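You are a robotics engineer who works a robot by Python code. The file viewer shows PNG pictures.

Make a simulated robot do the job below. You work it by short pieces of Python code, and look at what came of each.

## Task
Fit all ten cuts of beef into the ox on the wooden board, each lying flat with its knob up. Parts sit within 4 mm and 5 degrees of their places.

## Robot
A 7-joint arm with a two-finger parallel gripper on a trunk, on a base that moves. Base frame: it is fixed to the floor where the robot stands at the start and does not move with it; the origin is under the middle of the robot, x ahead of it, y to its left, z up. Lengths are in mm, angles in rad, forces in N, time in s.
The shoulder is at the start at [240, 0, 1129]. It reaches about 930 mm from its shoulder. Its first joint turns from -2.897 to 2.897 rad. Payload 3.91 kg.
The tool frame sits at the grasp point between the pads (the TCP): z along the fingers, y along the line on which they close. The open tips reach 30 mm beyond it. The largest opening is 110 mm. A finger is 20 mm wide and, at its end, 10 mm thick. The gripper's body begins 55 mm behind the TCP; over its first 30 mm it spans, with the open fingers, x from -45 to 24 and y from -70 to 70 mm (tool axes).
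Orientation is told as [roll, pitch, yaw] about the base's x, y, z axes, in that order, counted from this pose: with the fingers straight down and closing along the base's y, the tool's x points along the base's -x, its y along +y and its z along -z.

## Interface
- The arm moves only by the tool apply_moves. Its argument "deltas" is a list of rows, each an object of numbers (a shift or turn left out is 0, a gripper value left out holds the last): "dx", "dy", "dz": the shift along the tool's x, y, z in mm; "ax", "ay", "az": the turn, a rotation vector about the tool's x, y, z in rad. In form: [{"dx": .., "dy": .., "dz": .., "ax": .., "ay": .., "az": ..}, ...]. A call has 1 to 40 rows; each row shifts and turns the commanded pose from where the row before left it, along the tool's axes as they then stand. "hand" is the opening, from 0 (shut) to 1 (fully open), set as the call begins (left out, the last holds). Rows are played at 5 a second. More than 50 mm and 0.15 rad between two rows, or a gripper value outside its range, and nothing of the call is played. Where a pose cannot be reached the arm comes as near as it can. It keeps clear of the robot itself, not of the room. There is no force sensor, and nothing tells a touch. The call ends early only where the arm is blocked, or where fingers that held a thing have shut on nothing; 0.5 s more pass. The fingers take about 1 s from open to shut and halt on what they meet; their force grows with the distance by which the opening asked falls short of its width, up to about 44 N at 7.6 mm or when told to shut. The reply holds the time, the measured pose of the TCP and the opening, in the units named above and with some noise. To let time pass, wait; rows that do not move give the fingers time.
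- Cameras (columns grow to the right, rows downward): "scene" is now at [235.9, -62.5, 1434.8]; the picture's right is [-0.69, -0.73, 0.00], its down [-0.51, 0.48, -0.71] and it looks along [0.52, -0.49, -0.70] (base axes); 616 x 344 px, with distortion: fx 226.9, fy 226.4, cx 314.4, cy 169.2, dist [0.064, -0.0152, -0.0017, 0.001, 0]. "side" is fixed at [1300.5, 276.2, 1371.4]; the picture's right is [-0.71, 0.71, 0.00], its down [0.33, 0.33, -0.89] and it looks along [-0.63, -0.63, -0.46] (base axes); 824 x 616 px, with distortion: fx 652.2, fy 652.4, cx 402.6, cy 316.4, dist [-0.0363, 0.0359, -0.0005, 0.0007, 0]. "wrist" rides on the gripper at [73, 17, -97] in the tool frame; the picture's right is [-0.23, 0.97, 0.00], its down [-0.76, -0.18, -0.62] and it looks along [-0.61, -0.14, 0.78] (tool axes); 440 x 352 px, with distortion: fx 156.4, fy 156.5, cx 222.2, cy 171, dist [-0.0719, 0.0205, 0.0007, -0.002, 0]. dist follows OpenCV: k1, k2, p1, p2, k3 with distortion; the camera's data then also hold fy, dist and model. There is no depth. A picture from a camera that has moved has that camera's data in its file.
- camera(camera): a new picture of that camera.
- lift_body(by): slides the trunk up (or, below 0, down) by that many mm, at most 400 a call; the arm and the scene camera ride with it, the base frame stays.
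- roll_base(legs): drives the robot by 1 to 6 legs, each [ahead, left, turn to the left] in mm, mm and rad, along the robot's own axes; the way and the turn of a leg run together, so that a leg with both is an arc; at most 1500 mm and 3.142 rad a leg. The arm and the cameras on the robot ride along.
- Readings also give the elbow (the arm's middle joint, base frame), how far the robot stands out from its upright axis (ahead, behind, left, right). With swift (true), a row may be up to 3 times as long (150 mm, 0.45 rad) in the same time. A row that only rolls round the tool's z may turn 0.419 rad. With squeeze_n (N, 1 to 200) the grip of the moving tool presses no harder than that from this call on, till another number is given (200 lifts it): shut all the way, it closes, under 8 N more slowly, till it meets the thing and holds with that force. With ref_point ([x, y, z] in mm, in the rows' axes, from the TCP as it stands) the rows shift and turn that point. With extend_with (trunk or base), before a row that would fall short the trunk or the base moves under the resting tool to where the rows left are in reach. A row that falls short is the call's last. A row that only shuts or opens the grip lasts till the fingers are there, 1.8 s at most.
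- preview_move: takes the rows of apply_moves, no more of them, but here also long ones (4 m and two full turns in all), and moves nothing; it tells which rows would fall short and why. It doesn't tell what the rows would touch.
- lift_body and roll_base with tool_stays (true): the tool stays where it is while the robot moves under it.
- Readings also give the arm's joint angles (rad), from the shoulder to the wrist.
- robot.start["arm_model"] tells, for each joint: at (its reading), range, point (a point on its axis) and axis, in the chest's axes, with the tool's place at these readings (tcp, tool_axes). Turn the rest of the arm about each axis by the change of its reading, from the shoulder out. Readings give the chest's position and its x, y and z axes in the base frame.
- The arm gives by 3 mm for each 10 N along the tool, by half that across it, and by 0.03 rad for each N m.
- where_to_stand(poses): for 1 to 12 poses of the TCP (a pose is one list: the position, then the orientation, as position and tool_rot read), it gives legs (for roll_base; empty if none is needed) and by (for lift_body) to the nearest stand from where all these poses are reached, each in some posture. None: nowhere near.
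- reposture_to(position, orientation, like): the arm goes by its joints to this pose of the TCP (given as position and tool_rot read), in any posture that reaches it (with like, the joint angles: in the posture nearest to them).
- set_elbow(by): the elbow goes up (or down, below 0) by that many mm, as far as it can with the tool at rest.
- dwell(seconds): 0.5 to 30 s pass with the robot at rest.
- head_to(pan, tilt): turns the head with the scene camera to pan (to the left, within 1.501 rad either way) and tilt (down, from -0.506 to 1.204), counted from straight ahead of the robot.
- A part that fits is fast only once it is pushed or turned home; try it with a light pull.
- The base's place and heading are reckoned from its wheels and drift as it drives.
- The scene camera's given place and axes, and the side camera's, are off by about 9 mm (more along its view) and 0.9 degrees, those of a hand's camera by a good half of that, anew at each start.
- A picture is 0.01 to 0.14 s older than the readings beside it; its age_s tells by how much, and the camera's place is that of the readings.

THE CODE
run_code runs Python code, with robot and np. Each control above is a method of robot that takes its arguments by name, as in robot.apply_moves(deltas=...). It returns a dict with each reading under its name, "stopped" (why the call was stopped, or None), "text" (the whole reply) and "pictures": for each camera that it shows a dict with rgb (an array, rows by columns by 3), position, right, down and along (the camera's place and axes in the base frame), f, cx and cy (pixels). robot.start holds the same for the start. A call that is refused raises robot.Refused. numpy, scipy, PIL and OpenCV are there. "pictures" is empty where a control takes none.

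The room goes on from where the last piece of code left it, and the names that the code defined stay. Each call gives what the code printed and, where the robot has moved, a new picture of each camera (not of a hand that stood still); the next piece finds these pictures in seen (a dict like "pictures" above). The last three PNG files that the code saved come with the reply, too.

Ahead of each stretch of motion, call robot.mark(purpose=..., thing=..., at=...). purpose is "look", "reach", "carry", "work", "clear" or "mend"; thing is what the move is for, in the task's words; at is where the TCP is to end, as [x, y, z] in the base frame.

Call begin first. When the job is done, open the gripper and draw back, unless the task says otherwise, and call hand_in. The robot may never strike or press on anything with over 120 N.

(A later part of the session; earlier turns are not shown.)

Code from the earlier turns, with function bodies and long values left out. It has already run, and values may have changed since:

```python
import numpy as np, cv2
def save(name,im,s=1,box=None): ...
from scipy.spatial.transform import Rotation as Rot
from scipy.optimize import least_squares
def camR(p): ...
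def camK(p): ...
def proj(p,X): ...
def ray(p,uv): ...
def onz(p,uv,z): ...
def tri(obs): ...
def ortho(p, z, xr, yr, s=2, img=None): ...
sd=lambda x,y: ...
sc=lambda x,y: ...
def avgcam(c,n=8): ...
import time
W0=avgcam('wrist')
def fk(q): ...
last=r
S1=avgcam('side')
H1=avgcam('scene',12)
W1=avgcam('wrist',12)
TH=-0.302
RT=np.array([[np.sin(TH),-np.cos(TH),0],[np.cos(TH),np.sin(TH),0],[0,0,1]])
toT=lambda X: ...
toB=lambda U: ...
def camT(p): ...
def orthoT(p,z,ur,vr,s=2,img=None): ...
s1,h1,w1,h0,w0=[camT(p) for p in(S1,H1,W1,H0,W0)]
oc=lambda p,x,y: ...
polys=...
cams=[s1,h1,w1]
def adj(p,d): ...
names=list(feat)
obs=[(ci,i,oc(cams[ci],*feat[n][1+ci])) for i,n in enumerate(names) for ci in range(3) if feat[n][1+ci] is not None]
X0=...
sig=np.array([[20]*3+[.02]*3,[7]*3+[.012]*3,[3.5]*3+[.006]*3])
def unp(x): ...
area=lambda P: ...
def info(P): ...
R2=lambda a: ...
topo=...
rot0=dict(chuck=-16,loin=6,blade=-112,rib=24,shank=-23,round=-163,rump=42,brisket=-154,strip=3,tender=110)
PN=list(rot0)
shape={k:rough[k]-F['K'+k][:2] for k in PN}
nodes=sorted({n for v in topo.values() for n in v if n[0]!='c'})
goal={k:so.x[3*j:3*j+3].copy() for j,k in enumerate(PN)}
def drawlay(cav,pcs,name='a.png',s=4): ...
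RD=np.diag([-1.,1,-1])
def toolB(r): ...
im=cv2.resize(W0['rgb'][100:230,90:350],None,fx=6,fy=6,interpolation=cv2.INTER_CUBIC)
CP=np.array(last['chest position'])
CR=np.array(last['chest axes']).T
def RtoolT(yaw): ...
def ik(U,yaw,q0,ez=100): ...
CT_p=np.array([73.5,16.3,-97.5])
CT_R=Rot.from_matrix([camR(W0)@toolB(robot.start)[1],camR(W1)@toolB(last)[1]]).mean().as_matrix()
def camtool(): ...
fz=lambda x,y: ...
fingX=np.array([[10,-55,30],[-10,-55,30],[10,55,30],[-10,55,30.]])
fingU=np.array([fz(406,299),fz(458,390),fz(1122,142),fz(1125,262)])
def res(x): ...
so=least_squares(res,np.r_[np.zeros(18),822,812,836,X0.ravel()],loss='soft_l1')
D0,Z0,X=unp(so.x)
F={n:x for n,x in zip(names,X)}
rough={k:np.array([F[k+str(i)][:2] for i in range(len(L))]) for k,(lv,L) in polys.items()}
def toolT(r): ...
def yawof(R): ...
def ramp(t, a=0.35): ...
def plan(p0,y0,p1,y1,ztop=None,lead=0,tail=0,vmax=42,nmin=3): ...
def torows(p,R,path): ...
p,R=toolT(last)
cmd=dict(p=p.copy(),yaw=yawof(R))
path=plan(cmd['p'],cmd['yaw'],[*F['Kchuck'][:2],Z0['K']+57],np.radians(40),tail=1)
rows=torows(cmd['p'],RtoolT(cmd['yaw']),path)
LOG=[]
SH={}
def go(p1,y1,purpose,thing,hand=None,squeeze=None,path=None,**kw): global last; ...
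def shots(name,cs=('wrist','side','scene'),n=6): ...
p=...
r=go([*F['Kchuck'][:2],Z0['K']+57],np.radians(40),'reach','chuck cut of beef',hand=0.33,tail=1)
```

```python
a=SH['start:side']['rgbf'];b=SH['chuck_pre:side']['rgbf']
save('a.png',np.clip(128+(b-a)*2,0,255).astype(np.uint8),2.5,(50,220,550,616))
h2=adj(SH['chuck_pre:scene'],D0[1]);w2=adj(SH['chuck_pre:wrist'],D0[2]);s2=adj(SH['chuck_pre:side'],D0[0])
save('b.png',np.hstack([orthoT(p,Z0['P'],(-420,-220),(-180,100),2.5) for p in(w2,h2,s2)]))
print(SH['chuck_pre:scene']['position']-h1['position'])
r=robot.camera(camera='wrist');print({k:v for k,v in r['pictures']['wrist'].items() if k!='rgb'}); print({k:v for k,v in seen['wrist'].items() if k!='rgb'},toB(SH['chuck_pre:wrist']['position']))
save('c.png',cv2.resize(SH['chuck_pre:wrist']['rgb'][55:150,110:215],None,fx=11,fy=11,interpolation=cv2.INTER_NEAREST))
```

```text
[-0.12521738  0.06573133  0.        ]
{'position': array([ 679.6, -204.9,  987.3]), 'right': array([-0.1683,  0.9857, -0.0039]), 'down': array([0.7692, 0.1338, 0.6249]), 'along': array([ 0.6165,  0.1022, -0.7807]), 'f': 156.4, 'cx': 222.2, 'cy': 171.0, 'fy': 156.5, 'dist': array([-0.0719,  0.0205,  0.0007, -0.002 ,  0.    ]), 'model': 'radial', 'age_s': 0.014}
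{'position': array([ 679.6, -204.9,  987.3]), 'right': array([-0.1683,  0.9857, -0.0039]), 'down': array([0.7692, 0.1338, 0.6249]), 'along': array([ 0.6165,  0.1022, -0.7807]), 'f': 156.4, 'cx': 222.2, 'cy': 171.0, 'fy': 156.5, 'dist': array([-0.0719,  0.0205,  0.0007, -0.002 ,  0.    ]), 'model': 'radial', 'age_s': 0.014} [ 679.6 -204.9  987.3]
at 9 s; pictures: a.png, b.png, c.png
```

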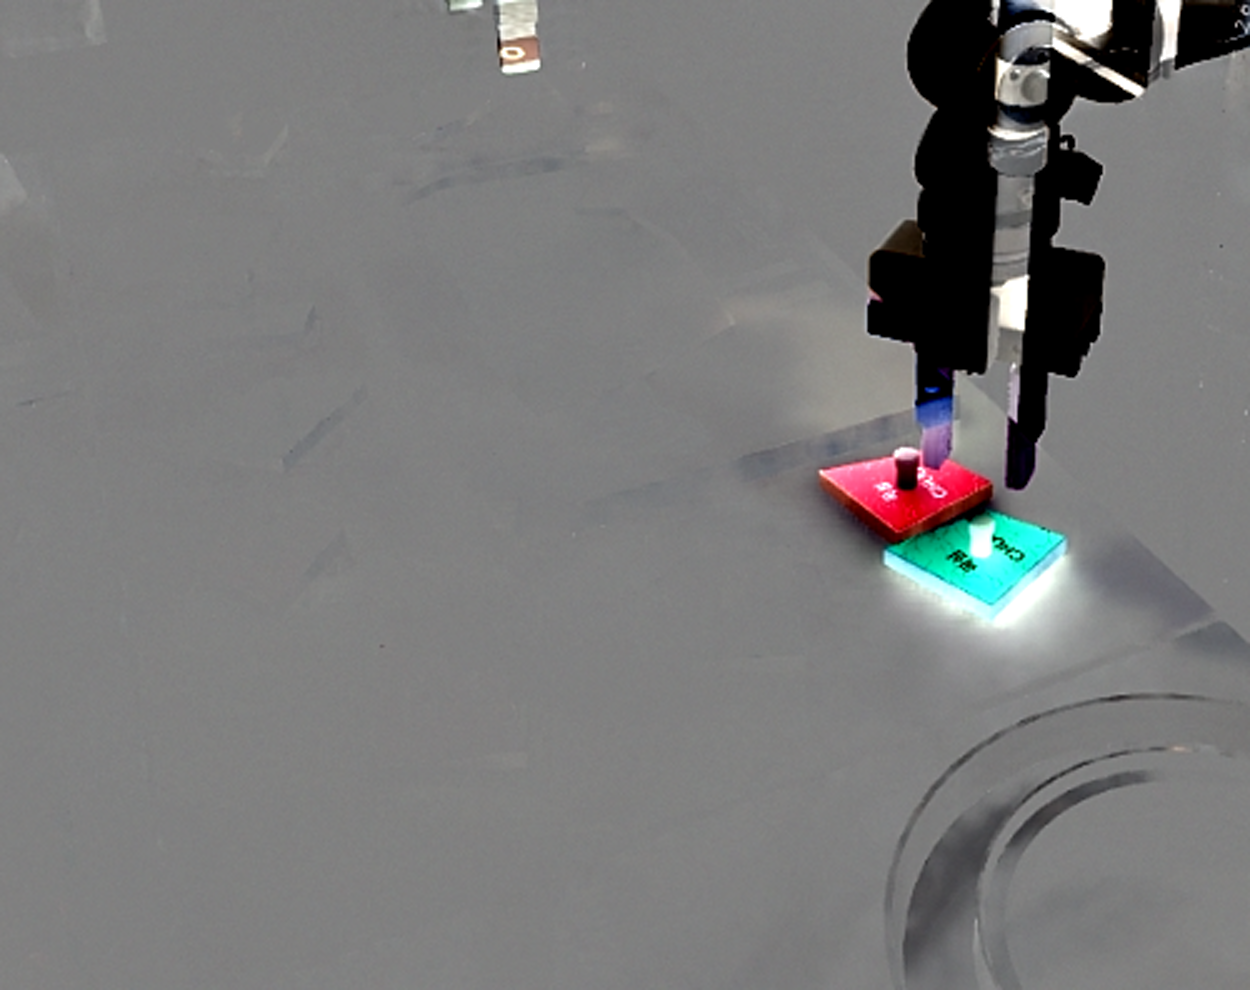

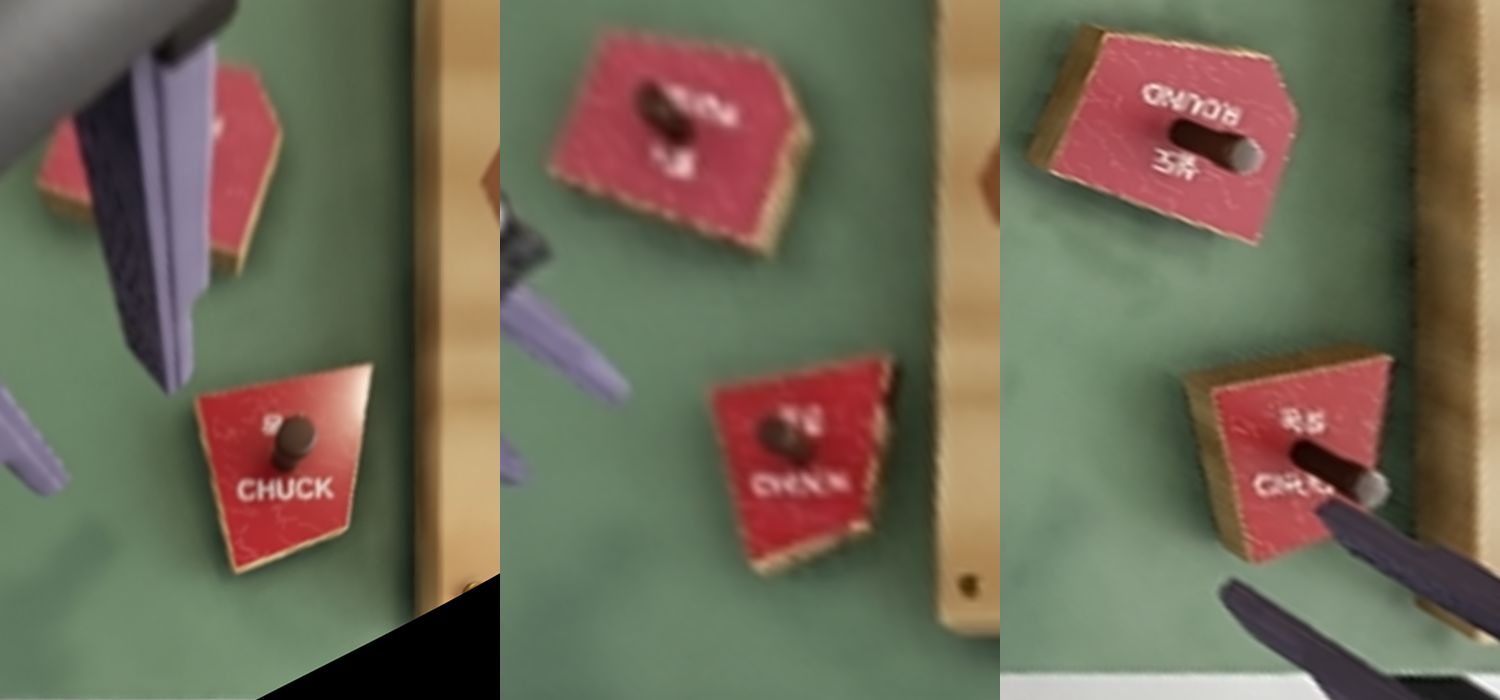

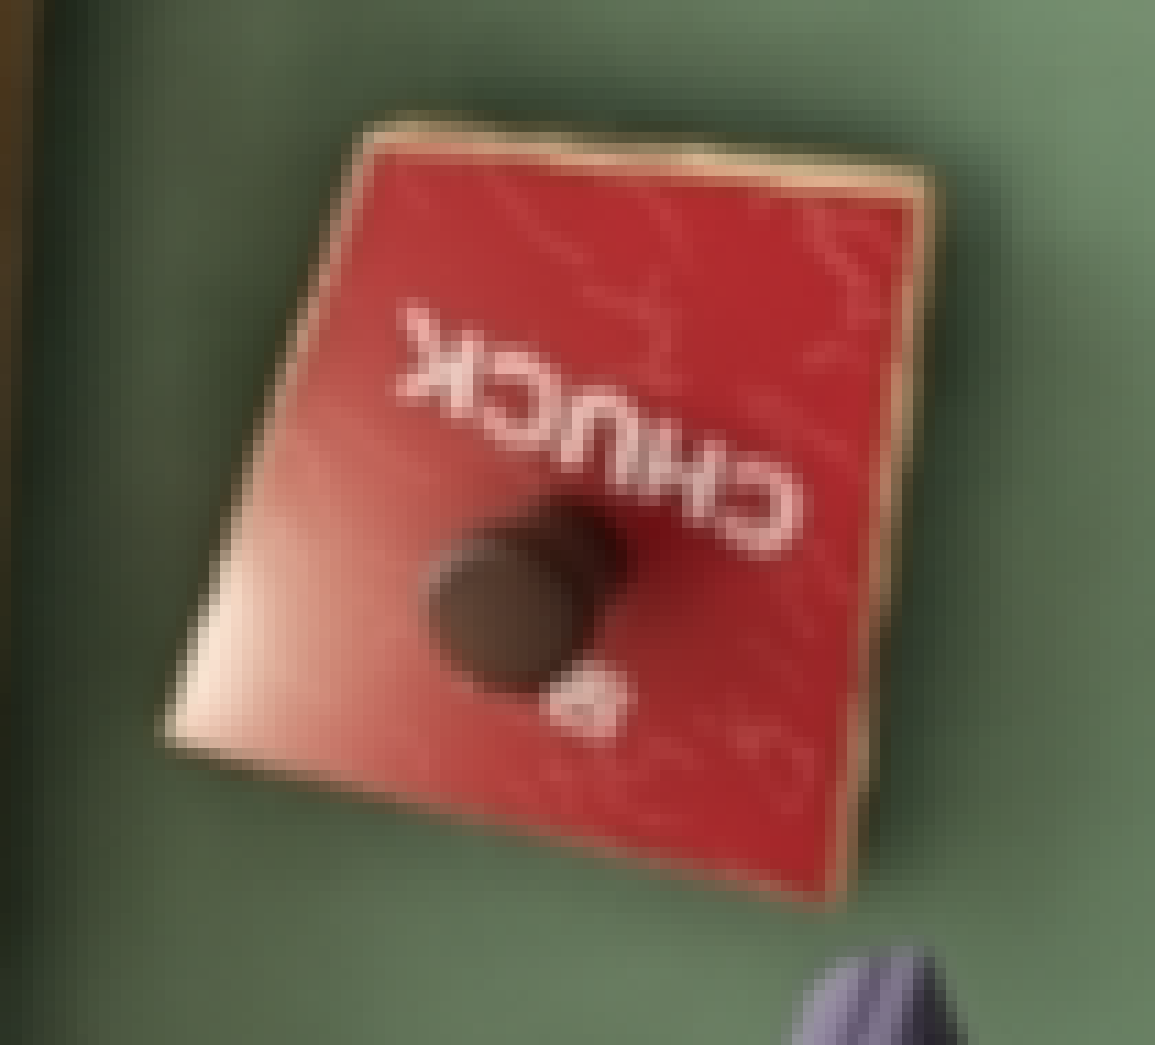

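```python
src=r'''
from scipy.special import ndtr
import scipy.sparse as sp, scipy.linalg as sla
def rv(a):
    t=np.sqrt(a[0]*a[0]+a[1]*a[1]+a[2]*a[2]);K=np.array([[0,-a[2],a[1]],[a[2],0,-a[0]],[-a[1],a[0],0]])
    if t<1e-9: return np.eye(3)+K
    return np.eye(3)+np.sin(t)/t*K+(1-np.cos(t))/t/t*K@K
def Rz(a): c,s=np.cos(a),np.sin(a);return np.array([[c,-s,0],[s,c,0],[0,0,1.]])
def addp(n,v,sig,mean=None):
    PR[n]=np.array(v,float).ravel();PRI[n]=(PR[n].copy() if mean is None else np.array(mean,float),np.ones(len(PR[n]))*sig)
R00=RtoolT(0)
def tool_given(stop):
    W=SH[stop+':wrist']
    if 'tool' not in W:
        R=camR(W).T@CT_R;W['tool']=(W['position']-R@CT_p,R)
    return W['tool']
def tool_at(stop):
    p,R=tool_given(stop);d=PR['t:'+stop];return p+d[:3],rv(d[3:])@R
def campose(vn):
    stop,kind=vn.split(':');V=SH[vn]
    if kind=='wrist':
        p,R=tool_at(stop);d=PR['he'];return p+R@(CT_p+CT_R.T@d[:3]),rv(d[3:])@CT_R@R.T
    if 'R' not in V: V['R']=camR(V)
    d=PR['c:'+kind]
    if kind=='scene': d=d+PR['v:'+vn]
    return V['position']+V['R'].T@d[:3],rv(d[3:])@V['R']
def camdeps(vn):
    stop,kind=vn.split(':')
    return {'wrist':['he','t:'+stop],'side':['c:side'],'scene':['c:scene','v:'+vn]}[kind]+['i:'+kind]
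def cam(vn):
    q=dict(SH[vn]);p,R=campose(vn);q['position']=p;q['right'],q['down'],q['along']=R
    i=PR['i:'+q['kind']];q['cx']+=i[0];q['cy']+=i[1];s=1+i[2]/q['f'];q['f']*=s;q['fy']*=s
    return q
def piecepose(k,st,stop):
    # origin: foot of the knob on the top face
    z=PR['z'];x=PR['p:%s:%s'%(k,st)]
    if st[0]=='h':
        p,R=tool_at(stop);Ru=R@R00.T
        return p+Ru@np.array([x[0],x[1],x[3]]),Ru@rv([x[4],x[5],0])@Rz(x[2])
    if st[0]=='f': return np.array([x[0],x[1],z[3]+z[1]+x[3]]),rv([x[4],x[5],0])@Rz(x[2])
    return np.array([x[0],x[1],(z[0] if st[0]=='m' else z[3])+z[1]]),Rz(x[2])
def lines(ob,stop,ei,lv):
    # ends of edge ei at level lv (0 print, 1 top edge, 2 lower edge)
    k,st=ob;z=PR['z'];P=PR['s:'+k].reshape(-1,2);A=P[ei];B=P[(ei+1)%len(P)]
    if st is None:
        zz={'cav':[z[2],z[2],z[3]],'board':[z[2],z[2],z[0]]}.get(k,[z[2]+.3]*3);h=np.array(zz)[lv]
        return np.c_[A,h],np.c_[B,h]
    e=B-A;n=np.c_[e[:,1],-e[:,0]]/np.hypot(*e.T)[:,None];rim=PR['rim']
    o=n*(-rim[0]*(lv==0))[:,None];h=np.array([rim[1],0,-z[1]])[lv]
    p,R=piecepose(k,st,stop)
    return np.c_[A+o,h]@R.T+p,np.c_[B+o,h]@R.T+p
def obdeps(ob,stop):
    k,st=ob
    if st is None: return ['z','s:'+k]
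    return ['z','s:'+k,'rim','p:%s:%s'%ob]+(['t:'+stop] if st[0]=='h' else [])
def hullmask(c,X,m=None,dil=0):
    if m is None: m=np.zeros(c['rgb'].shape[:2],np.uint8)
    uv=proj(c,X).reshape(-1,2);uv=uv[uv[:,0]>-5e3]
    if len(uv)>=3:
        h=cv2.convexHull(np.int32(uv*16));cv2.fillConvexPoly(m,h,1,8,4)
        if dil: cv2.polylines(m,[h],True,1,int(2*dil),8,4)
    return m
def box(xs,ys,zs): return np.array([[x,y,z] for x in xs for y in ys for z in zs],float)
CIRC=np.array([[np.cos(a),np.sin(a),0] for a in np.arange(16)*np.pi/8])
def knobpts(): 
    return np.vstack([CIRC*6,CIRC*7.5+[0,0,17],CIRC*7.5+[0,0,22],CIRC*4+[0,0,24]])
SPH=np.array([v/np.linalg.norm(v) for v in box([-1,0,1],[-1,0,1],[-1,0,1]) if v.any()])
def robotmask(vn,c):
    stop,kind=vn.split(':');p,R=tool_at(stop);rd=SH[vn]['read'];w=rd['width']/2
    m=np.zeros(c['rgb'].shape[:2],np.uint8)
    for s in(-1,1):
        hullmask(c,box([-10,10],[s*w,s*(w+11)],[-10,30])@R.T+p,m,2)
        hullmask(c,box([-11,11],[s*w,s*(w+15)],[-60,3])@R.T+p,m,2)
    if kind=='wrist':
        cv2.fillPoly(m,[np.int32([[0,320],[58,250],[88,212],[150,199],[260,184],[335,172],[382,225],[440,280],[440,352],[0,352]])],1)
    else:
        hullmask(c,box([-50,30],[-80,80],[-115,-50])@R.T+p,m,2);hullmask(c,box([-55,55],[-55,55],[-260,-100])@R.T+p,m,2)
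        hullmask(c,box([30,100],[-10,45],[-150,-80])@R.T+p,m,2)
        pts=[toT(CP+CR@x) for x in fk(rd['joint angles'])[2]]
        for a,b in((0,1),(1,3),(3,5)): hullmask(c,np.vstack([SPH*85+pts[a],SPH*85+pts[b]]),m,2)
    return m
WOOD={'wrist':np.array([215,172,112.]),'side':np.array([190,155,102.]),'scene':np.array([190,155,100.])}
PSF={'wrist':.75,'side':.55,'scene':.6}
def cbasis(w):
    a=w/np.linalg.norm(w);b=np.array([1,-1,0.]);b-=a*(a@b);b/=np.linalg.norm(b);return np.array([a,b,np.cross(a,b)])
def layercost(d,s,Y,d0,d1,sg,wm,ws,chw,outwood=False):
    a=ndtr((d0[:,None]-d)/sg);b=ndtr((d-d1[:,None])/sg);m=1-a-b
    B=np.stack([a,a*(d-d0[:,None]),a*s,m,m*s,b,b*(d-d1[:,None]),b*s],-1)
    G=np.einsum('gnk,gnl->gkl',B,B);H=np.einsum('gnk,nc->gkc',B,Y);cost=0;nz=8.
    for c in range(3):
        if chw[c]==0: continue
        ps=np.array([1e3,[3,1.5,1][c],30,ws[c],ws[c]*.5,1e3,[6,1.5,1.5][c],30]);pm=np.zeros(8);pm[3]=wm[c]
        if outwood and c: ps[5]=ws[c];ps[6]=.3;ps[7]=ws[c]
        L=(nz/ps)**2;h=H[:,:,c]+L*pm
        x=np.linalg.solve(G+np.diag(L),h[...,None])[...,0]
        cost=cost+chw[c]*((Y[:,c]**2).sum()+(L*pm*pm).sum()-(x*h).sum(1))
    return cost
def argmin1(g,c):
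    i=int(np.argmin(c))
    if i==0 or i==len(g)-1: return None
    h=g[1]-g[0];cur=(c[i-1]+c[i+1]-2*c[i])/h/h
    if cur<=1e-6: return None
    return g[i]-(c[i+1]-c[i-1])/2/h/cur,cur,c[i]
def objs(stop): return [(k,None) for k in STATIC]+[(k,st) for k,st in STATE[stop].items() if st]
def prism(ob,stop):
    n=len(PR['s:'+ob[0]])//2;e=np.arange(n);out=[]
    for lv in(1,2):
        A,B=lines(ob,stop,e,np.full(n,lv));out+=[A+(B-A)*t for t in np.arange(0,1,.125)]
    return np.vstack(out)
def measure(vn,rng=2.,only=None):
    stop,kind=vn.split(':');c=cam(vn);Cb=cbasis(WOOD[kind]);img=SH[vn]['rgbf']@Cb.T;Hh,Ww=img.shape[:2]
    wm=Cb@WOOD[kind];sg=PSF[kind];OB=objs(stop)
    base=robotmask(vn,c);hm={}
    for ob in OB:
        if ob[1]:
            p,R=piecepose(*ob,stop);hullmask(c,knobpts()@R.T+p,base,1.5);hm[ob]=hullmask(c,prism(ob,stop),None,1.5)
    bm=hullmask(c,prism(('board',None),stop),None,1)
    z=PR['z'];cavP=PR['s:cav'].reshape(-1,2).astype(np.float32)
    low=lambda o:o[1][0] in 'bf' or (o[1][0]=='h' and abs(piecepose(*o,stop)[0][0])<230 and abs(piecepose(*o,stop)[0][1])<130 and piecepose(*o,stop)[0][2]<z[3]+z[1]+4)
    for ob in OB:
        if only and ob[0] not in only: continue
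        k,st=ob;m=base.copy();near=np.zeros_like(m);inb=bool(st) and low(ob)
        for o,h in hm.items():
            if o==ob: continue
            if inb and low(o): near|=h
            elif st and st[0]=='h': pass
            else: m|=h
        if st and st[0]=='m': m|=bm
        n=len(PR['s:'+k])//2;out=[]
        for e in range(n):
            if e in SKIP.get(k,()): continue
            A,B=lines(ob,stop,np.array([e]*3),np.arange(3));tt=np.linspace(0,1,81)
            U=proj(c,A[1]+(B[1]-A[1])*tt[:,None]);ok=(U[:,0]>2)&(U[:,0]<Ww-3)&(U[:,1]>2)&(U[:,1]<Hh-3)
            if ok.sum()<3: continue
            tt=tt[ok];U=U[ok];S=np.r_[0,np.cumsum(np.hypot(*np.diff(U,axis=0).T))];mg=2.2
            if S[-1]<2*mg+3: continue
            ns=max(1,int(round((S[-1]-2*mg)/(16 if k=='board' else 9))));hl=(S[-1]-2*mg)/ns/2
            ed=(B[1]-A[1]);ed/=np.linalg.norm(ed);n3=np.array([ed[1],-ed[0],0])*(-1 if k=='cav' else 1)
            for j in range(ns):
                t=np.interp(mg+(2*j+1)*hl,S,tt);X=A+(B-A)*t
                Q=proj(c,np.vstack([X,X[1]+ed,X[1]+n3]));tv=Q[3]-Q[1];tv/=np.linalg.norm(tv);nv=np.array([tv[1],-tv[0]])
                if nv@(Q[4]-Q[1])<0: nv=-nv
                ppm=nv@(Q[4]-Q[1]);b0=nv@(Q[0]-Q[1]);b2=nv@(Q[2]-Q[1]);front=b2>0;b1=max(b2,0,b0);wd=b1-b0
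                sh=tv@(Q[2]-Q[1])/max(b2,1.5) if front else 0;sh=np.clip(sh,-2,2)
                mar=2.3+rng*.6;rad=int(hl+b1*(1+abs(sh))+mar+2);x0,y0=np.round(Q[1]).astype(int)
                yy,xx=np.mgrid[max(y0-rad,0):min(y0+rad+1,Hh),max(x0-rad,0):min(x0+rad+1,Ww)];yy=yy.ravel();xx=xx.ravel()
                D=np.c_[xx,yy]-Q[1];d=D@nv;s=(D@tv-sh*np.clip(d,0,b1))/hl
                def win(lo,hi):
                    w=(abs(s)<=1)&(d>lo)&(d<hi);g=w&(m[yy,xx]==0)
                    return g if g.sum()>=.85*2*hl*(hi-lo) and g.sum()>12 else None
                def fit(g,f,ws,chw=(1,1,1),ow=False,c0=0,r=rng):
                    if g is None: return None
                    G=c0+np.arange(-r,r+.01,.2);d0,d1=f(G)
                    o=argmin1(G,layercost(d[g],s[g],img[yy[g],xx[g]],d0+0*G,d1+0*G,sg,wm,ws,chw,ow))
                    if o is None: return None
                    var=max(o[2]/(g.sum()*sum(chw)-10),4.);return o[0],np.sqrt(2*var/o[1]*6)
                def put(lv,bb,o,ex=0,ty=0):
                    if o is not None and o[1]<.45: out.append([e,lv,*(Q[1]+nv*(bb+o[0])+tv*sh*max(bb,0)),np.sqrt(o[1]**2+.12**2+ex**2),ty,o[0]])
                WS=(45,4,5)
                if st is None:
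                    if wd<.25:
                        if k=='cav' and e in PAINTED: put(1,0,fit(win(-mar,mar),lambda G:(G-.4*ppm,G),WS),.25)
                        else: put(1,0,fit(win(-mar,mar),lambda G:(G,G),WS),0 if k in('cav','board') else .05)
                    elif wd<2.5:
                        if k=='board': put(2,b1,fit(win(-mar,b1+mar),lambda G:(G,G+b1),(90,4,5)),.2,1)
                    else:
                        put(2,b1,fit(win(max(b1-mar,.8),b1+mar),lambda G:(G+b1,G+b1),WS,(.15,1,1)),.2,1)
                        put(1,0,fit(win(-mar,min(mar,b1-.8)),lambda G:(G,G),WS),.15,2)
                    continue
                tight=False
                if inb:
                    far=onz(c,Q[1]+nv*(b1+mar),z[2])[0];w=(abs(s)<=1)&(d>0)&(d<b1+mar)
                    wall=cv2.pointPolygonTest(cavP,(float(far[0]),float(far[1])),True)<.5
                    tight=wall or near[yy[w],xx[w]].mean()>.1
                    if tight:
                        # distance to the next print beyond this edge
                        nb=None
                        for o in hm:
                            if o==ob or not low(o): continue
                            n2=len(PR['s:'+o[0]])//2;A2,B2=lines(o,stop,np.arange(n2),np.zeros(n2,int))
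                            for a2,c2 in zip(A2,B2):
                                e2=c2-a2;L2=np.linalg.norm(e2);t2=(X[0]-a2)@e2/L2**2;Y2=a2+e2*t2
                                if e2@ed/L2<-.95 and -.02<t2<1.02 and -3<(Y2-X[0])@n3<15: nb=nv@(proj(c,Y2)-Q[1])
                        if nb is None or nb-b0>5:
                            put(0,b0,fit(win(b0-mar,b0+(1.5 if (k,e) in PAINTP else 2.5)),lambda G:(G+b0,G+b0),(45,2,3),(0,1,1),True),.15,3)
                        else:
                            nb=max(nb,b0+.6);g=win(b0-mar,nb+mar);o=(0,0);o2=(0,0)
                            for it in range(4):
                                if o is None or o2 is None: break
                                o=fit(g,lambda G:(G+b0,nb+o2[0]),(45,1.5,3),(0,1,1))
                                if o is not None: o2=fit(g,lambda G:(b0+o[0],nb+G),(45,1.5,3),(0,1,1))
                            if o2 is not None: put(0,b0,o,.15,4)
                        continue
                if wd<3.2: put(*((2,b1) if front else (1,0)),fit(win(b0-mar,b1+mar),lambda G:(G+b0,G+b1),WS),.05,5 if front else 6)
                else:
                    put(0,b0,fit(win(b0-mar,min(mar,b1-1)),lambda G:(G+b0,G),WS,(.3,1,1)),.05,7)
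                    put(2,b1,fit(win(max(b1-mar,1),b1+mar),lambda G:(G+b1,G+b1),WS,(.3,1,1)),.15,8)
        if out:
            M=np.array(out);MEAS[vn,ob]=dict(e=M[:,0].astype(int),lv=M[:,1].astype(int),uv=M[:,2:4],sig=M[:,4]*(1 if kind=='wrist' else 1.5),ty=M[:,5].astype(int),d=M[:,6])
        else: MEAS.pop((vn,ob),None)
def normpts(vn,uv,M):
    V=SH[vn]
    if 'n' not in M:
        f=lambda u:cv2.undistortPointsIter(u.reshape(-1,1,2),camK(V),np.array(V['dist'],float),None,None,(3,100,1e-10)).reshape(-1,2)
        M['n']=f(uv);M['J']=np.stack([f(uv-[1,0])-M['n'],f(uv-[0,1])-M['n'],f(uv-(uv-[V['cx'],V['cy']])/V['f'])-M['n']],-1)
    return M['n']+M['J']@PR['i:'+V['kind']]
def edgeres(vn,ob):
    M=MEAS[vn,ob];p,R=campose(vn);A,B=lines(ob,vn.split(':')[0],M['e'],M['lv'])
    n=np.cross((A-p)@R.T,(B-p)@R.T);x=normpts(vn,M['uv'],M)
    return SH[vn]['f']*((n[:,:2]*x).sum(1)+n[:,2])/np.hypot(n[:,0],n[:,1])/M['sig']
def solve(free=None,it=4,verbose=True,cs=1.5):
    blocks=[(list(dict.fromkeys(camdeps(vn)+obdeps(ob,vn.split(':')[0]))),(lambda vn=vn,ob=ob:edgeres(vn,ob)),True) for vn,ob in MEAS]+list(EXTRA.values())
    fr=[n for n in PR if free is None or n in free];off={};N=0
    for n in fr: off[n]=N;N+=len(PR[n])
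    blocks=[b for b in blocks if any(n in off for n in b[0])]
    for k in range(it):
        H=np.zeros((N,N));g=np.zeros(N);allr=[]
        for deps,f,rob in blocks:
            r=f();J=[];idx=[]
            for n in deps:
                if n not in off: continue
                x=PR[n]
                for i in range(len(x)):
                    x[i]+=1e-5;J.append((f()-r)/1e-5);x[i]-=1e-5;idx.append(off[n]+i)
            J=np.array(J).T;w=1/(1+(r/(cs*(3 if k==0 and it>2 else 1)))**2) if rob else np.ones(len(r))
            H[np.ix_(idx,idx)]+=J.T@(J*w[:,None]);g[idx]+=J.T@(w*r)
            if rob: allr.append(r)
        for n in fr:
            i=off[n]+np.arange(len(PR[n]));H[i,i]+=1/PRI[n][1]**2;g[i]+=(PR[n]-PRI[n][0])/PRI[n][1]**2
        dx=-np.linalg.solve(H,g)
        for n in fr: PR[n]+=dx[off[n]:off[n]+len(PR[n])]
    C=np.sqrt(np.diag(np.linalg.inv(H)))
    for n in fr: SD[n]=C[off[n]:off[n]+len(PR[n])]
    r=np.concatenate(allr)
    if verbose: print('n',len(r),'mad',round(1.48*np.median(abs(r)),2),'out',round((abs(r)>3).mean(),3))
def overlay(vn,bx=None,s=4,pts=True,draw=True):
    c=cam(vn);stop=vn.split(':')[0];Hh,Ww=c['rgb'].shape[:2]
    x0,y0,x1,y1=bx or(0,0,Ww,Hh);im=cv2.resize(c['rgb'][y0:y1,x0:x1],None,fx=s,fy=s,interpolation=cv2.INTER_CUBIC)
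    f=lambda uv:np.int32(((uv-[x0,y0]+.5)*s-.5)*16)
    for ob in objs(stop):
        n=len(PR['s:'+ob[0]])//2
        if draw:
          for e,(a,b) in enumerate(zip(*lines(ob,stop,np.arange(n),np.ones(n,int)))):
            if e in SKIP.get(ob[0],()): continue
            uv=proj(c,a+(b-a)*np.linspace(0,1,30)[:,None]);uv=uv[uv[:,0]>-5e3]
            if len(uv)>1: cv2.polylines(im,[f(uv)],False,(0,255,255) if ob[1] else (0,0,255),1,cv2.LINE_AA,4)
        if pts and (vn,ob) in MEAS:
            for uv,r in zip(MEAS[vn,ob]['uv'],edgeres(vn,ob)): cv2.circle(im,tuple(int(v) for v in f(uv)),36,(255,255,0) if abs(r)<3 else (255,0,255),-1,cv2.LINE_AA,4)
    return im
def addstop(stop,state):
    STATE[stop]=dict(state);addp('t:'+stop,np.zeros(6),TSIG)
    if stop+':scene' in SH: addp('v:'+stop+':scene',np.zeros(6),np.array([1,1,1,.004,.004,.004]))
'''
open('fw.py','w').write(src);exec(src)
PR={};PRI={};SD={};MEAS={};EXTRA={};STATE={}
TSIG=np.array([.5,.5,.5,.002,.002,.002])
addp('he',D0[2],sig[2],np.zeros(6));addp('c:side',D0[0],sig[0],np.zeros(6));addp('c:scene',D0[1],sig[1],np.zeros(6))
for c in('wrist','side','scene'): addp('i:'+c,[0,0,0],np.array([.4,.4,.2]))
addp('z',[802.5,10,821.5,813.5],20);addp('rim',[.6,.2],np.array([.05,.05]))
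addp('s:cav',rough['cav'],4);addp('s:board',[F['board%d'%i][:2] for i in range(4)],10)
sa=adj(s1,D0[0]);zs=lambda L:onz(sa,[[170+(x+.5)/6-.5,255+(y+.5)/6-.5] for x,y in L],821.8)[:,:2]
addp('s:head',zs([(610,858),(703,875),(935,882),(991,843),(952,791),(860,765),(831,695),(580,795)]),4)
addp('s:leg1',zs([(1050,563),(1145,522),(1283,489),(1253,459),(1115,497),(1020,507)]),4)
addp('s:leg2',zs([(1012,497),(1105,462),(1201,434),(1181,408),(1085,440),(988,465)]),4)
STATIC=['cav','board','head','leg1','leg2'];SKIP={'head':(6,7),'leg1':(5,),'leg2':(5,)};PAINTED=(0,2,8);PAINTP={('chuck',0),('blade',4),('shank',1)}
for k in PN:
    a=goal[k][2];kn=F['K'+k][:2]
    addp('s:'+k,(rough[k]-kn)@R2(a).T,3);addp('p:%s:m0'%k,[*kn,-a],np.array([10,10,.3]))
addp('p:chuck:m1',[-305,-81.5,0.0],np.array([10,10,.3]))
cur={k:'m0' for k in PN};addstop('start',cur);cur['chuck']='m1';addstop('chuck_pre',cur)
def fingres():
    d=PR['he'];return ((proj(adj(camtool(),d),fingX)+PR['i:wrist'][:2]-fingU)/.7).ravel()
EXTRA['fing']=(['he','i:wrist'],fingres,False)
print(tool_given('chuck_pre')[0]-cmd['p'],[area(PR['s:'+k].reshape(-1,2)) for k in STATIC])
VIEWS=['start:wrist','start:side','start:scene','chuck_pre:wrist','chuck_pre:side','chuck_pre:scene']
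t=time.time()
for rg in(4,3,1.6):
    for vn in VIEWS: measure(vn,rg)
    solve(cs=3 if rg>2 else 1.5)
print(time.time()-t)
for n in('he','z','rim','c:side','c:scene','t:start','t:chuck_pre','v:chuck_pre:scene','i:wrist','i:side','i:scene'): print(n,PR[n].round(4),SD[n].round(4))
save('a.png',overlay('chuck_pre:wrist',(0,0,300,240),5));save('b.png',overlay('start:wrist',(0,0,440,200),3.6));save('c.png',overlay('start:side',(80,235,490,545),3.8))
```

```text
[-0.70459571 -2.09794407 -0.29551822] [np.float64(52710.25713053748), np.float64(144245.56367166695), np.float64(5063.038197542735), np.float64(1537.9271440497755), np.float64(1074.6845153790596)]
n 975 mad 0.68 out 0.092
n 914 mad 0.51 out 0.049
n 959 mad 0.46 out 0.019
6.123718976974487
he [ 5.4672e+00  1.5601e+00  2.2914e+00  7.3000e-03 -1.6000e-03 -2.8000e-03] [0.4728 0.4626 0.7822 0.0021 0.0018 0.0019]
z [798.7349  10.5576 817.8357 811.7251] [1.0946 0.1017 1.0649 1.1029]
rim [0.5799 0.1703] [0.0479 0.0483]
c:side [ 1.7581e+00  6.7300e-01  4.8812e+00  1.8000e-03 -9.0000e-04  3.9000e-03] [1.8602e+00 1.2494e+00 2.3088e+00 9.0000e-04 1.9000e-03 1.0000e-03]
c:scene [ 5.4130e+00 -2.4014e+00 -5.7309e+00  1.6000e-03 -4.8000e-03  7.8000e-03] [1.5277 1.6176 1.5113 0.0035 0.0033 0.0031]
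t:start [-0.068  -0.2505 -0.5658  0.0012  0.001   0.002 ] [0.4192 0.4261 0.4387 0.0017 0.0015 0.0015]
t:chuck_pre [ 2.334e-01  1.692e-01  5.428e-01  3.000e-04 -1.300e-03 -2.600e-03] [0.4563 0.4613 0.44   0.0016 0.0017 0.0015]
v:chuck_pre:scene [ 0.0655 -0.0596 -0.0106  0.0001 -0.0003  0.0003] [0.8599 0.8813 0.7438 0.0028 0.0028 0.0028]
i:wrist [-0.5042  0.4212 -0.0814] [0.2504 0.3059 0.1763]
i:side [ 0.0617 -0.0043 -0.0022] [0.3975 0.3991 0.1997]
i:scene [-0.0214 -0.2921 -0.0589] [0.3484 0.3724 0.1979]
at 9 s; pictures: a.png, b.png, c.png
```

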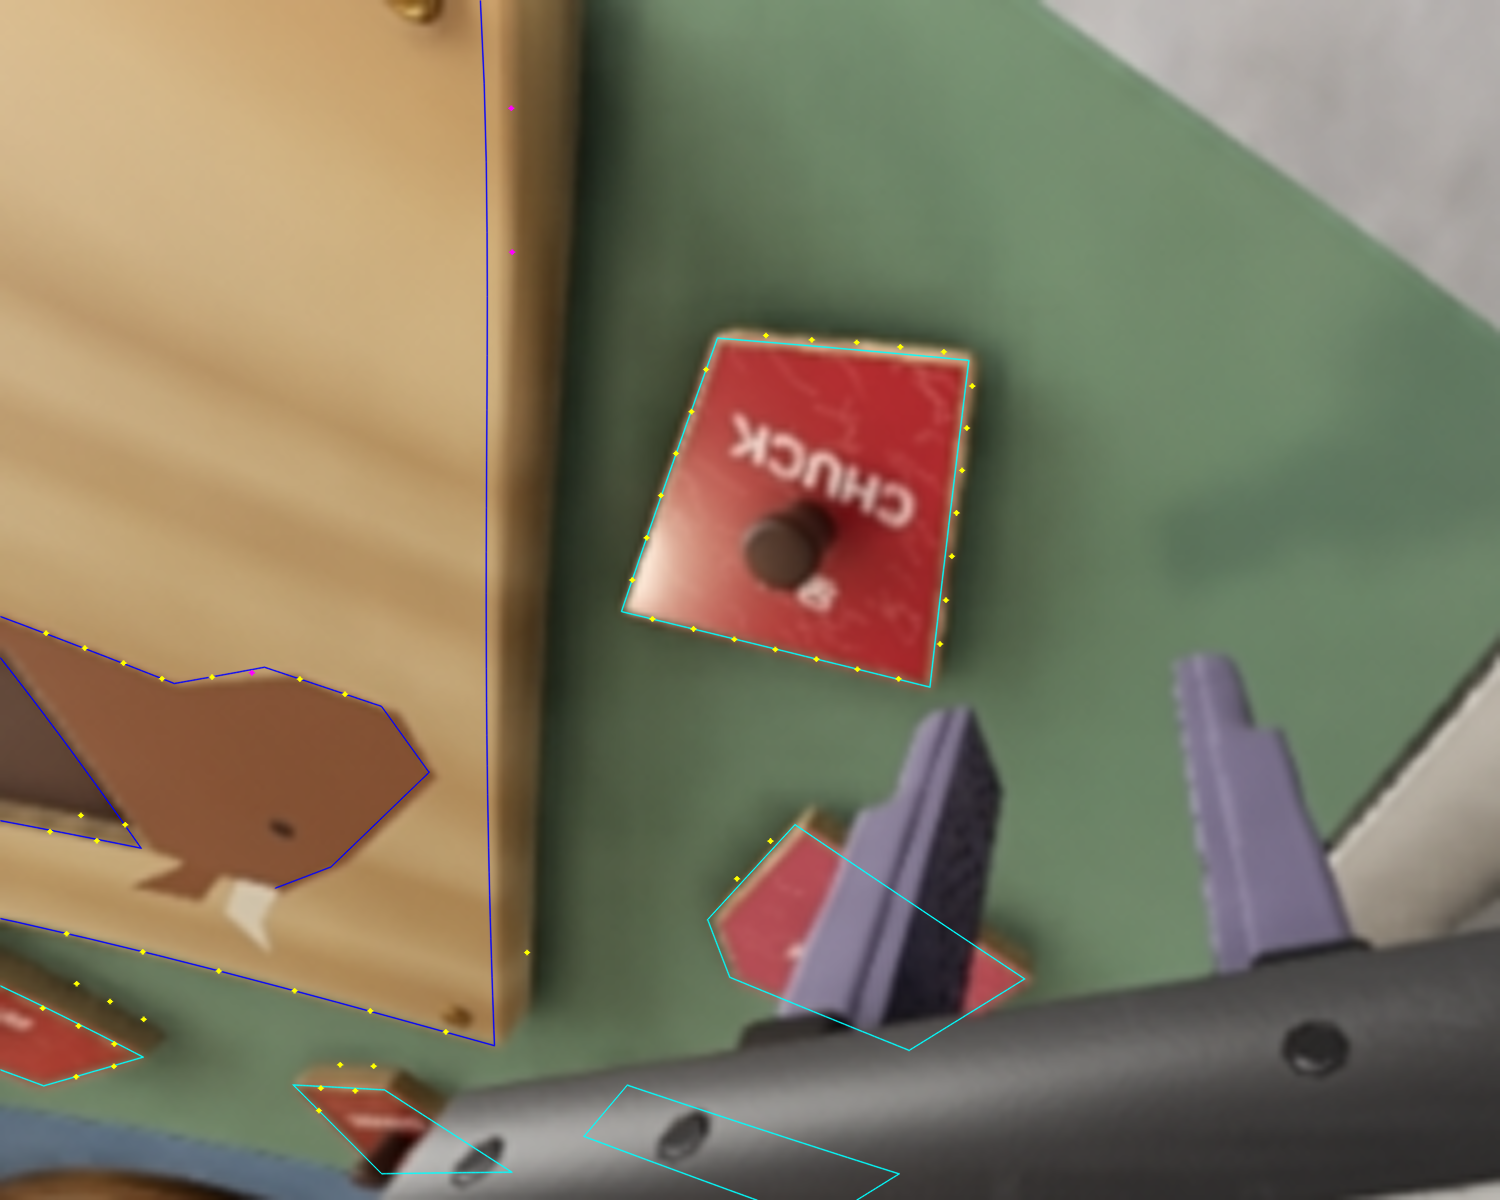

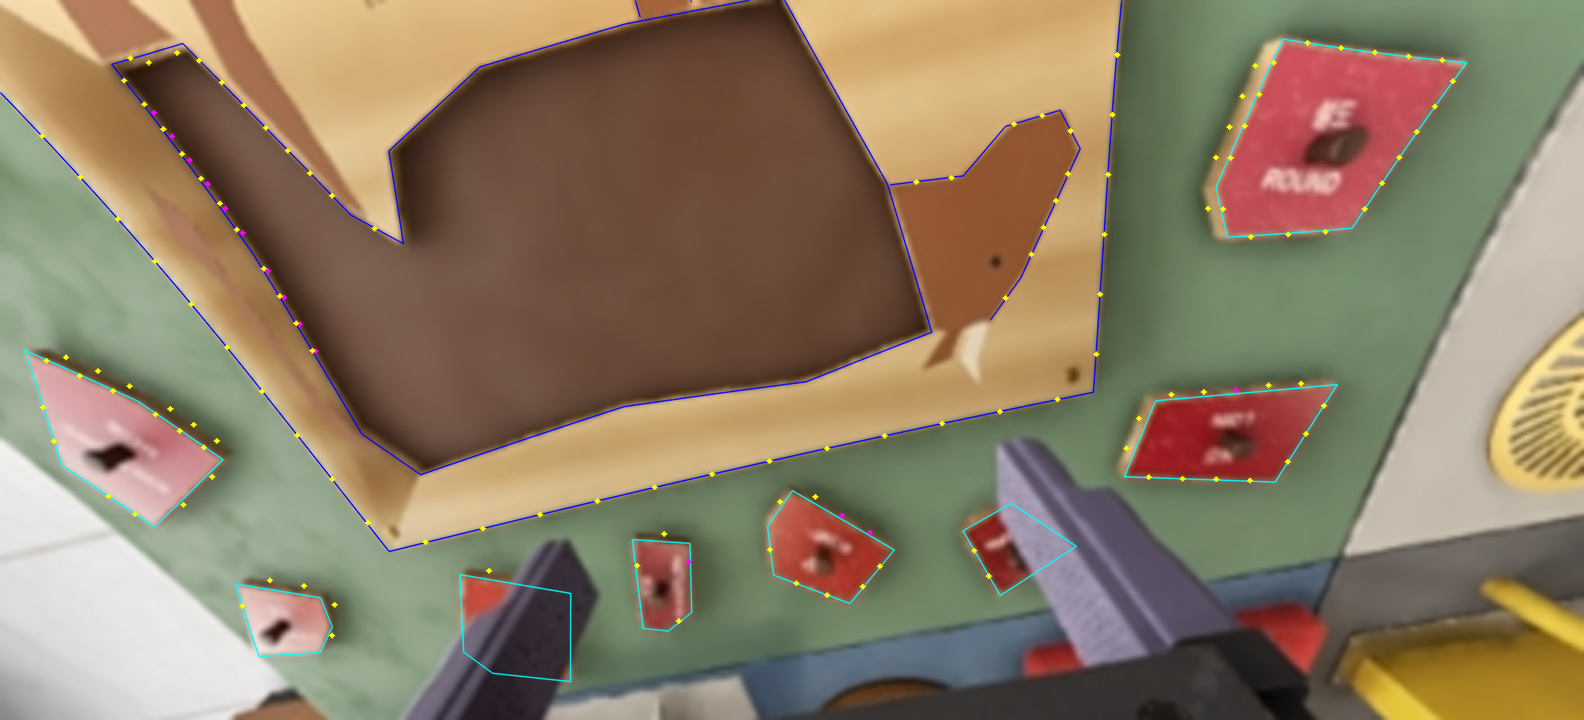

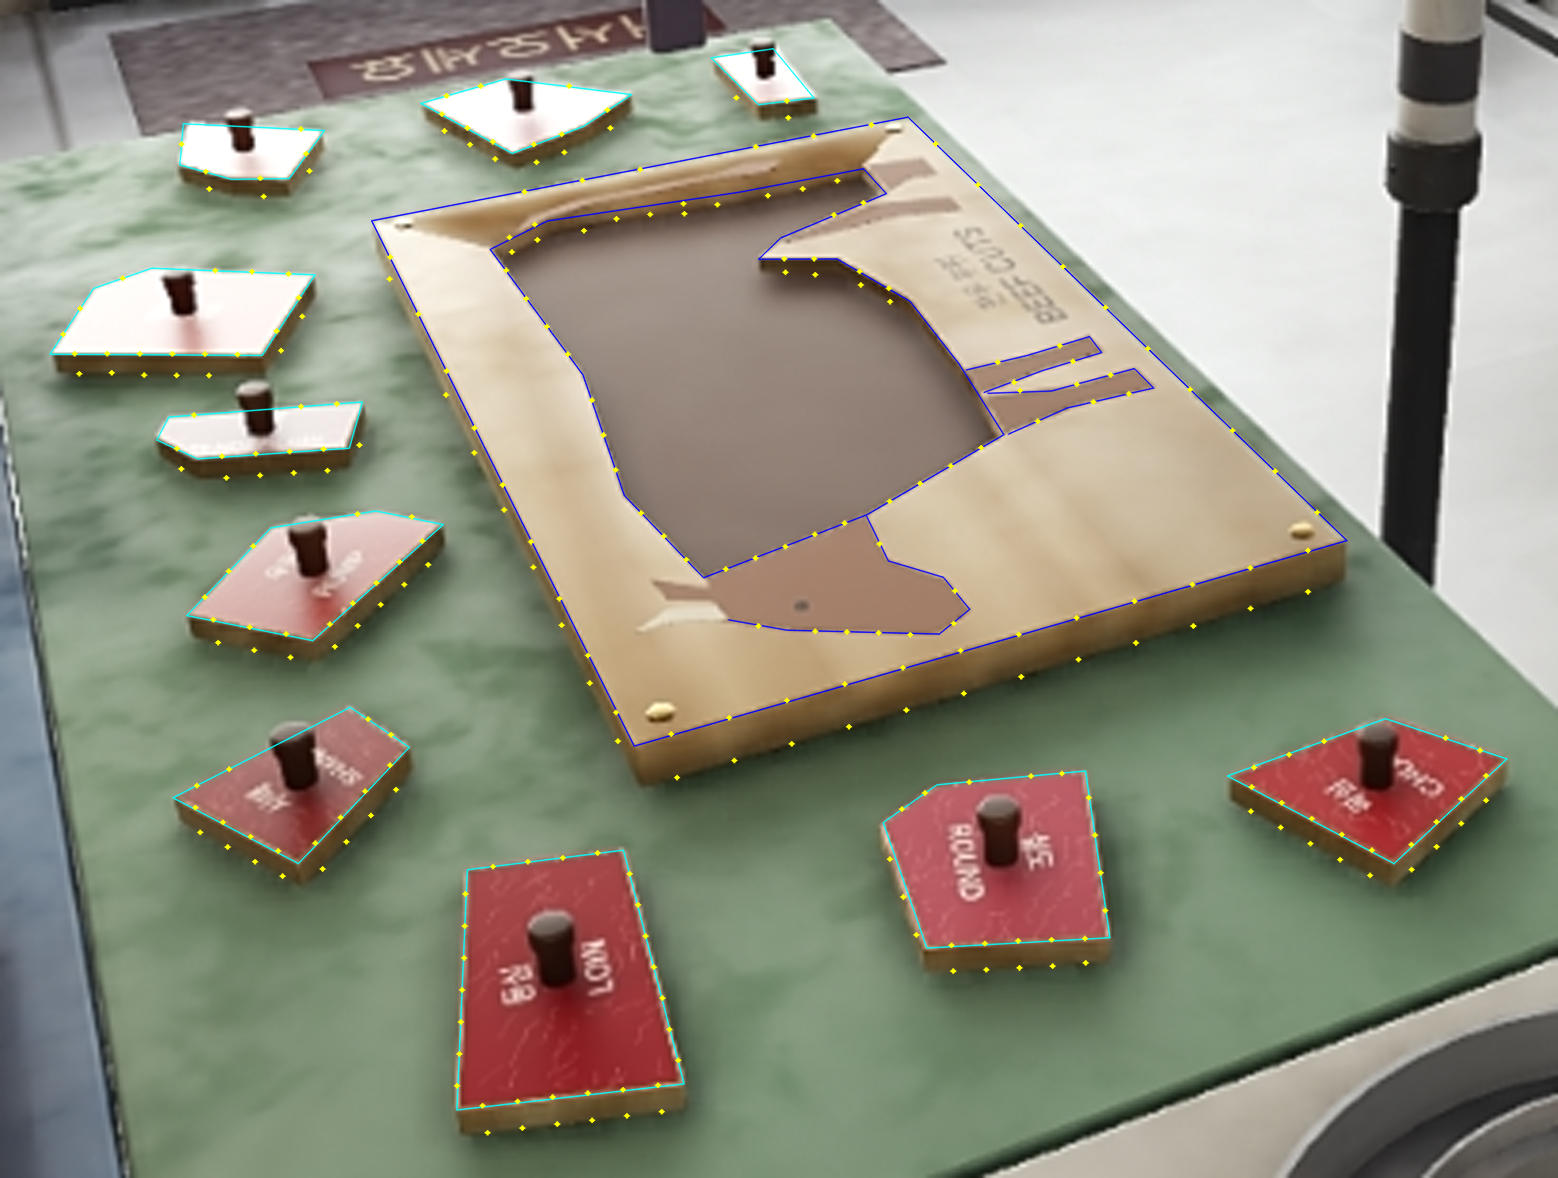

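```python
# edge spread across the gripper's dark/white edge and finger edge
def esf(img,p0,p1,ch,half=5):
    p0=np.array(p0,float);p1=np.array(p1,float);t=p1-p0;L=np.hypot(*t);t/=L;n=np.array([-t[1],t[0]])
    yy,xx=np.mgrid[:img.shape[0],:img.shape[1]];D=np.stack([xx,yy],-1)-p0;s=D@t;d=D@n;w=(s>0)&(s<L)&(abs(d)<half)
    s=s[w]/L-.5;d=d[w];y=img[...,ch][w]/255
    def f(x): 
        a=ndtr((d-x[0]-x[1]*s-x[2]*s*s)/x[3]);return 255*((np.abs(x[4]+x[7]*s+x[9]*d)**x[6]*(1-a)+np.abs(x[5]+x[8]*s+x[10]*d)**x[6]*a)**(1/x[6])-y)
    so=least_squares(f,[0,0,0,.8,y[d<-3].mean(),y[d>3].mean(),1.5,0,0,0,0]);return so.x[[0,3,4,5,6]].round(2),np.std(so.fun).round(2)
print(esf(W1['rgbf'],(222,8),(243,45),0),esf(W1['rgbf'],(222,8),(243,45),1),esf(W1['rgbf'],(60,22),(88,50),1))
print(esf(SH['chuck_pre:wrist']['rgbf'],(224,12),(310,75),0),esf(SH['chuck_pre:wrist']['rgbf'],(280,187),(320,181),1))
print(esf(S1['rgbf'],(470,405),(520,453),0),esf(S1['rgbf'],(447,320),(444,370),0),esf(H1['rgbf'],(467,222),(490,272),0))
TSIG=np.array([1,1,1,.003,.003,.003])
for s_ in STATE: PRI['t:'+s_]=(np.zeros(6),TSIG)
PR['t:chuck_pre'][0]+=3.5;PR['p:chuck:m1'][0]+=3.5
for rg in(4,3,2):
    measure('chuck_pre:wrist',rg);solve(['t:chuck_pre','p:chuck:m1'],cs=6)
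for rg in(3,2,1.6):
    for vn in VIEWS: measure(vn,rg)
    solve(cs=3 if rg>2 else 1.5)
for n in('he','z','rim','c:side','c:scene','t:start','t:chuck_pre','v:chuck_pre:scene','i:wrist','p:chuck:m1'): print(n,PR[n].round(4),SD[n].round(4))
save('a.png',overlay('chuck_pre:wrist',(0,0,300,240),5));save('b.png',overlay('chuck_pre:scene',(165,130,475,280),5))
```

```text
(array([0.3 , 0.74, 0.87, 0.26, 2.26]), np.float64(4.35)) (array([0.26, 0.7 , 0.73, 0.16, 2.24]), np.float64(5.94)) (array([ 0.58,  0.58,  0.74,  0.32, -5.51]), np.float64(6.61))
(array([-1.68,  0.77,  0.69,  0.44,  3.75]), np.float64(3.46)) (array([ 0.94,  0.65,  0.45,  0.25, -0.85]), np.float64(8.33))
(array([-2.54,  0.47,  0.92,  0.5 ,  7.35]), np.float64(9.15)) (array([-0.67,  0.46,  0.13,  0.94, -5.69]), np.float64(4.0)) (array([-0.22,  0.52,  0.77,  0.5 ,  0.57]), np.float64(5.24))
n 112 mad 1.26 out 0.054
n 111 mad 1.16 out 0.054
n 111 mad 1.01 out 0.054
n 978 mad 0.48 out 0.016
n 999 mad 0.45 out 0.019
n 994 mad 0.43 out 0.007
he [ 5.5984e+00  1.2933e+00  2.2337e+00  6.2000e-03 -2.4000e-03 -3.0000e-03] [0.5335 0.4947 0.7966 0.0024 0.0024 0.0024]
z [798.7919  10.6206 818.1705 810.8397] [1.2975 0.102  1.2647 1.2968]
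rim [0.5632 0.1589] [0.0475 0.0481]
c:side [ 1.2774e+00 -2.3200e-01  2.6439e+00  2.6000e-03 -1.9000e-03  2.9000e-03] [2.3224e+00 1.3640e+00 2.7284e+00 9.0000e-04 2.3000e-03 1.2000e-03]
c:scene [ 3.0936e+00 -1.7880e+00 -6.7710e+00  6.0000e-04 -6.7000e-03  6.9000e-03] [1.6483 1.647  1.7639 0.0034 0.0034 0.0033]
t:start [-8.129e-01 -3.093e-01 -6.740e-01  1.300e-03  2.000e-04  2.000e-04] [0.6311 0.6618 0.7641 0.0022 0.002  0.002 ]
t:chuck_pre [ 2.4135e+00  4.7500e-01  5.6990e-01  1.0000e-04 -8.0000e-04 -1.4000e-03] [0.7735 0.7993 0.7688 0.0021 0.0022 0.002 ]
v:chuck_pre:scene [ 7.350e-02  1.034e-01 -3.540e-02 -1.000e-04 -4.000e-04  4.000e-04] [0.8594 0.8785 0.7442 0.0028 0.0028 0.0028]
i:wrist [-0.1611 -0.0275 -0.1306] [0.2466 0.2995 0.1773]
p:chuck:m1 [-3.024889e+02 -8.200800e+01  1.570000e-02] [1.628  1.6332 0.0318]
at 9 s; pictures: a.png, b.png
```

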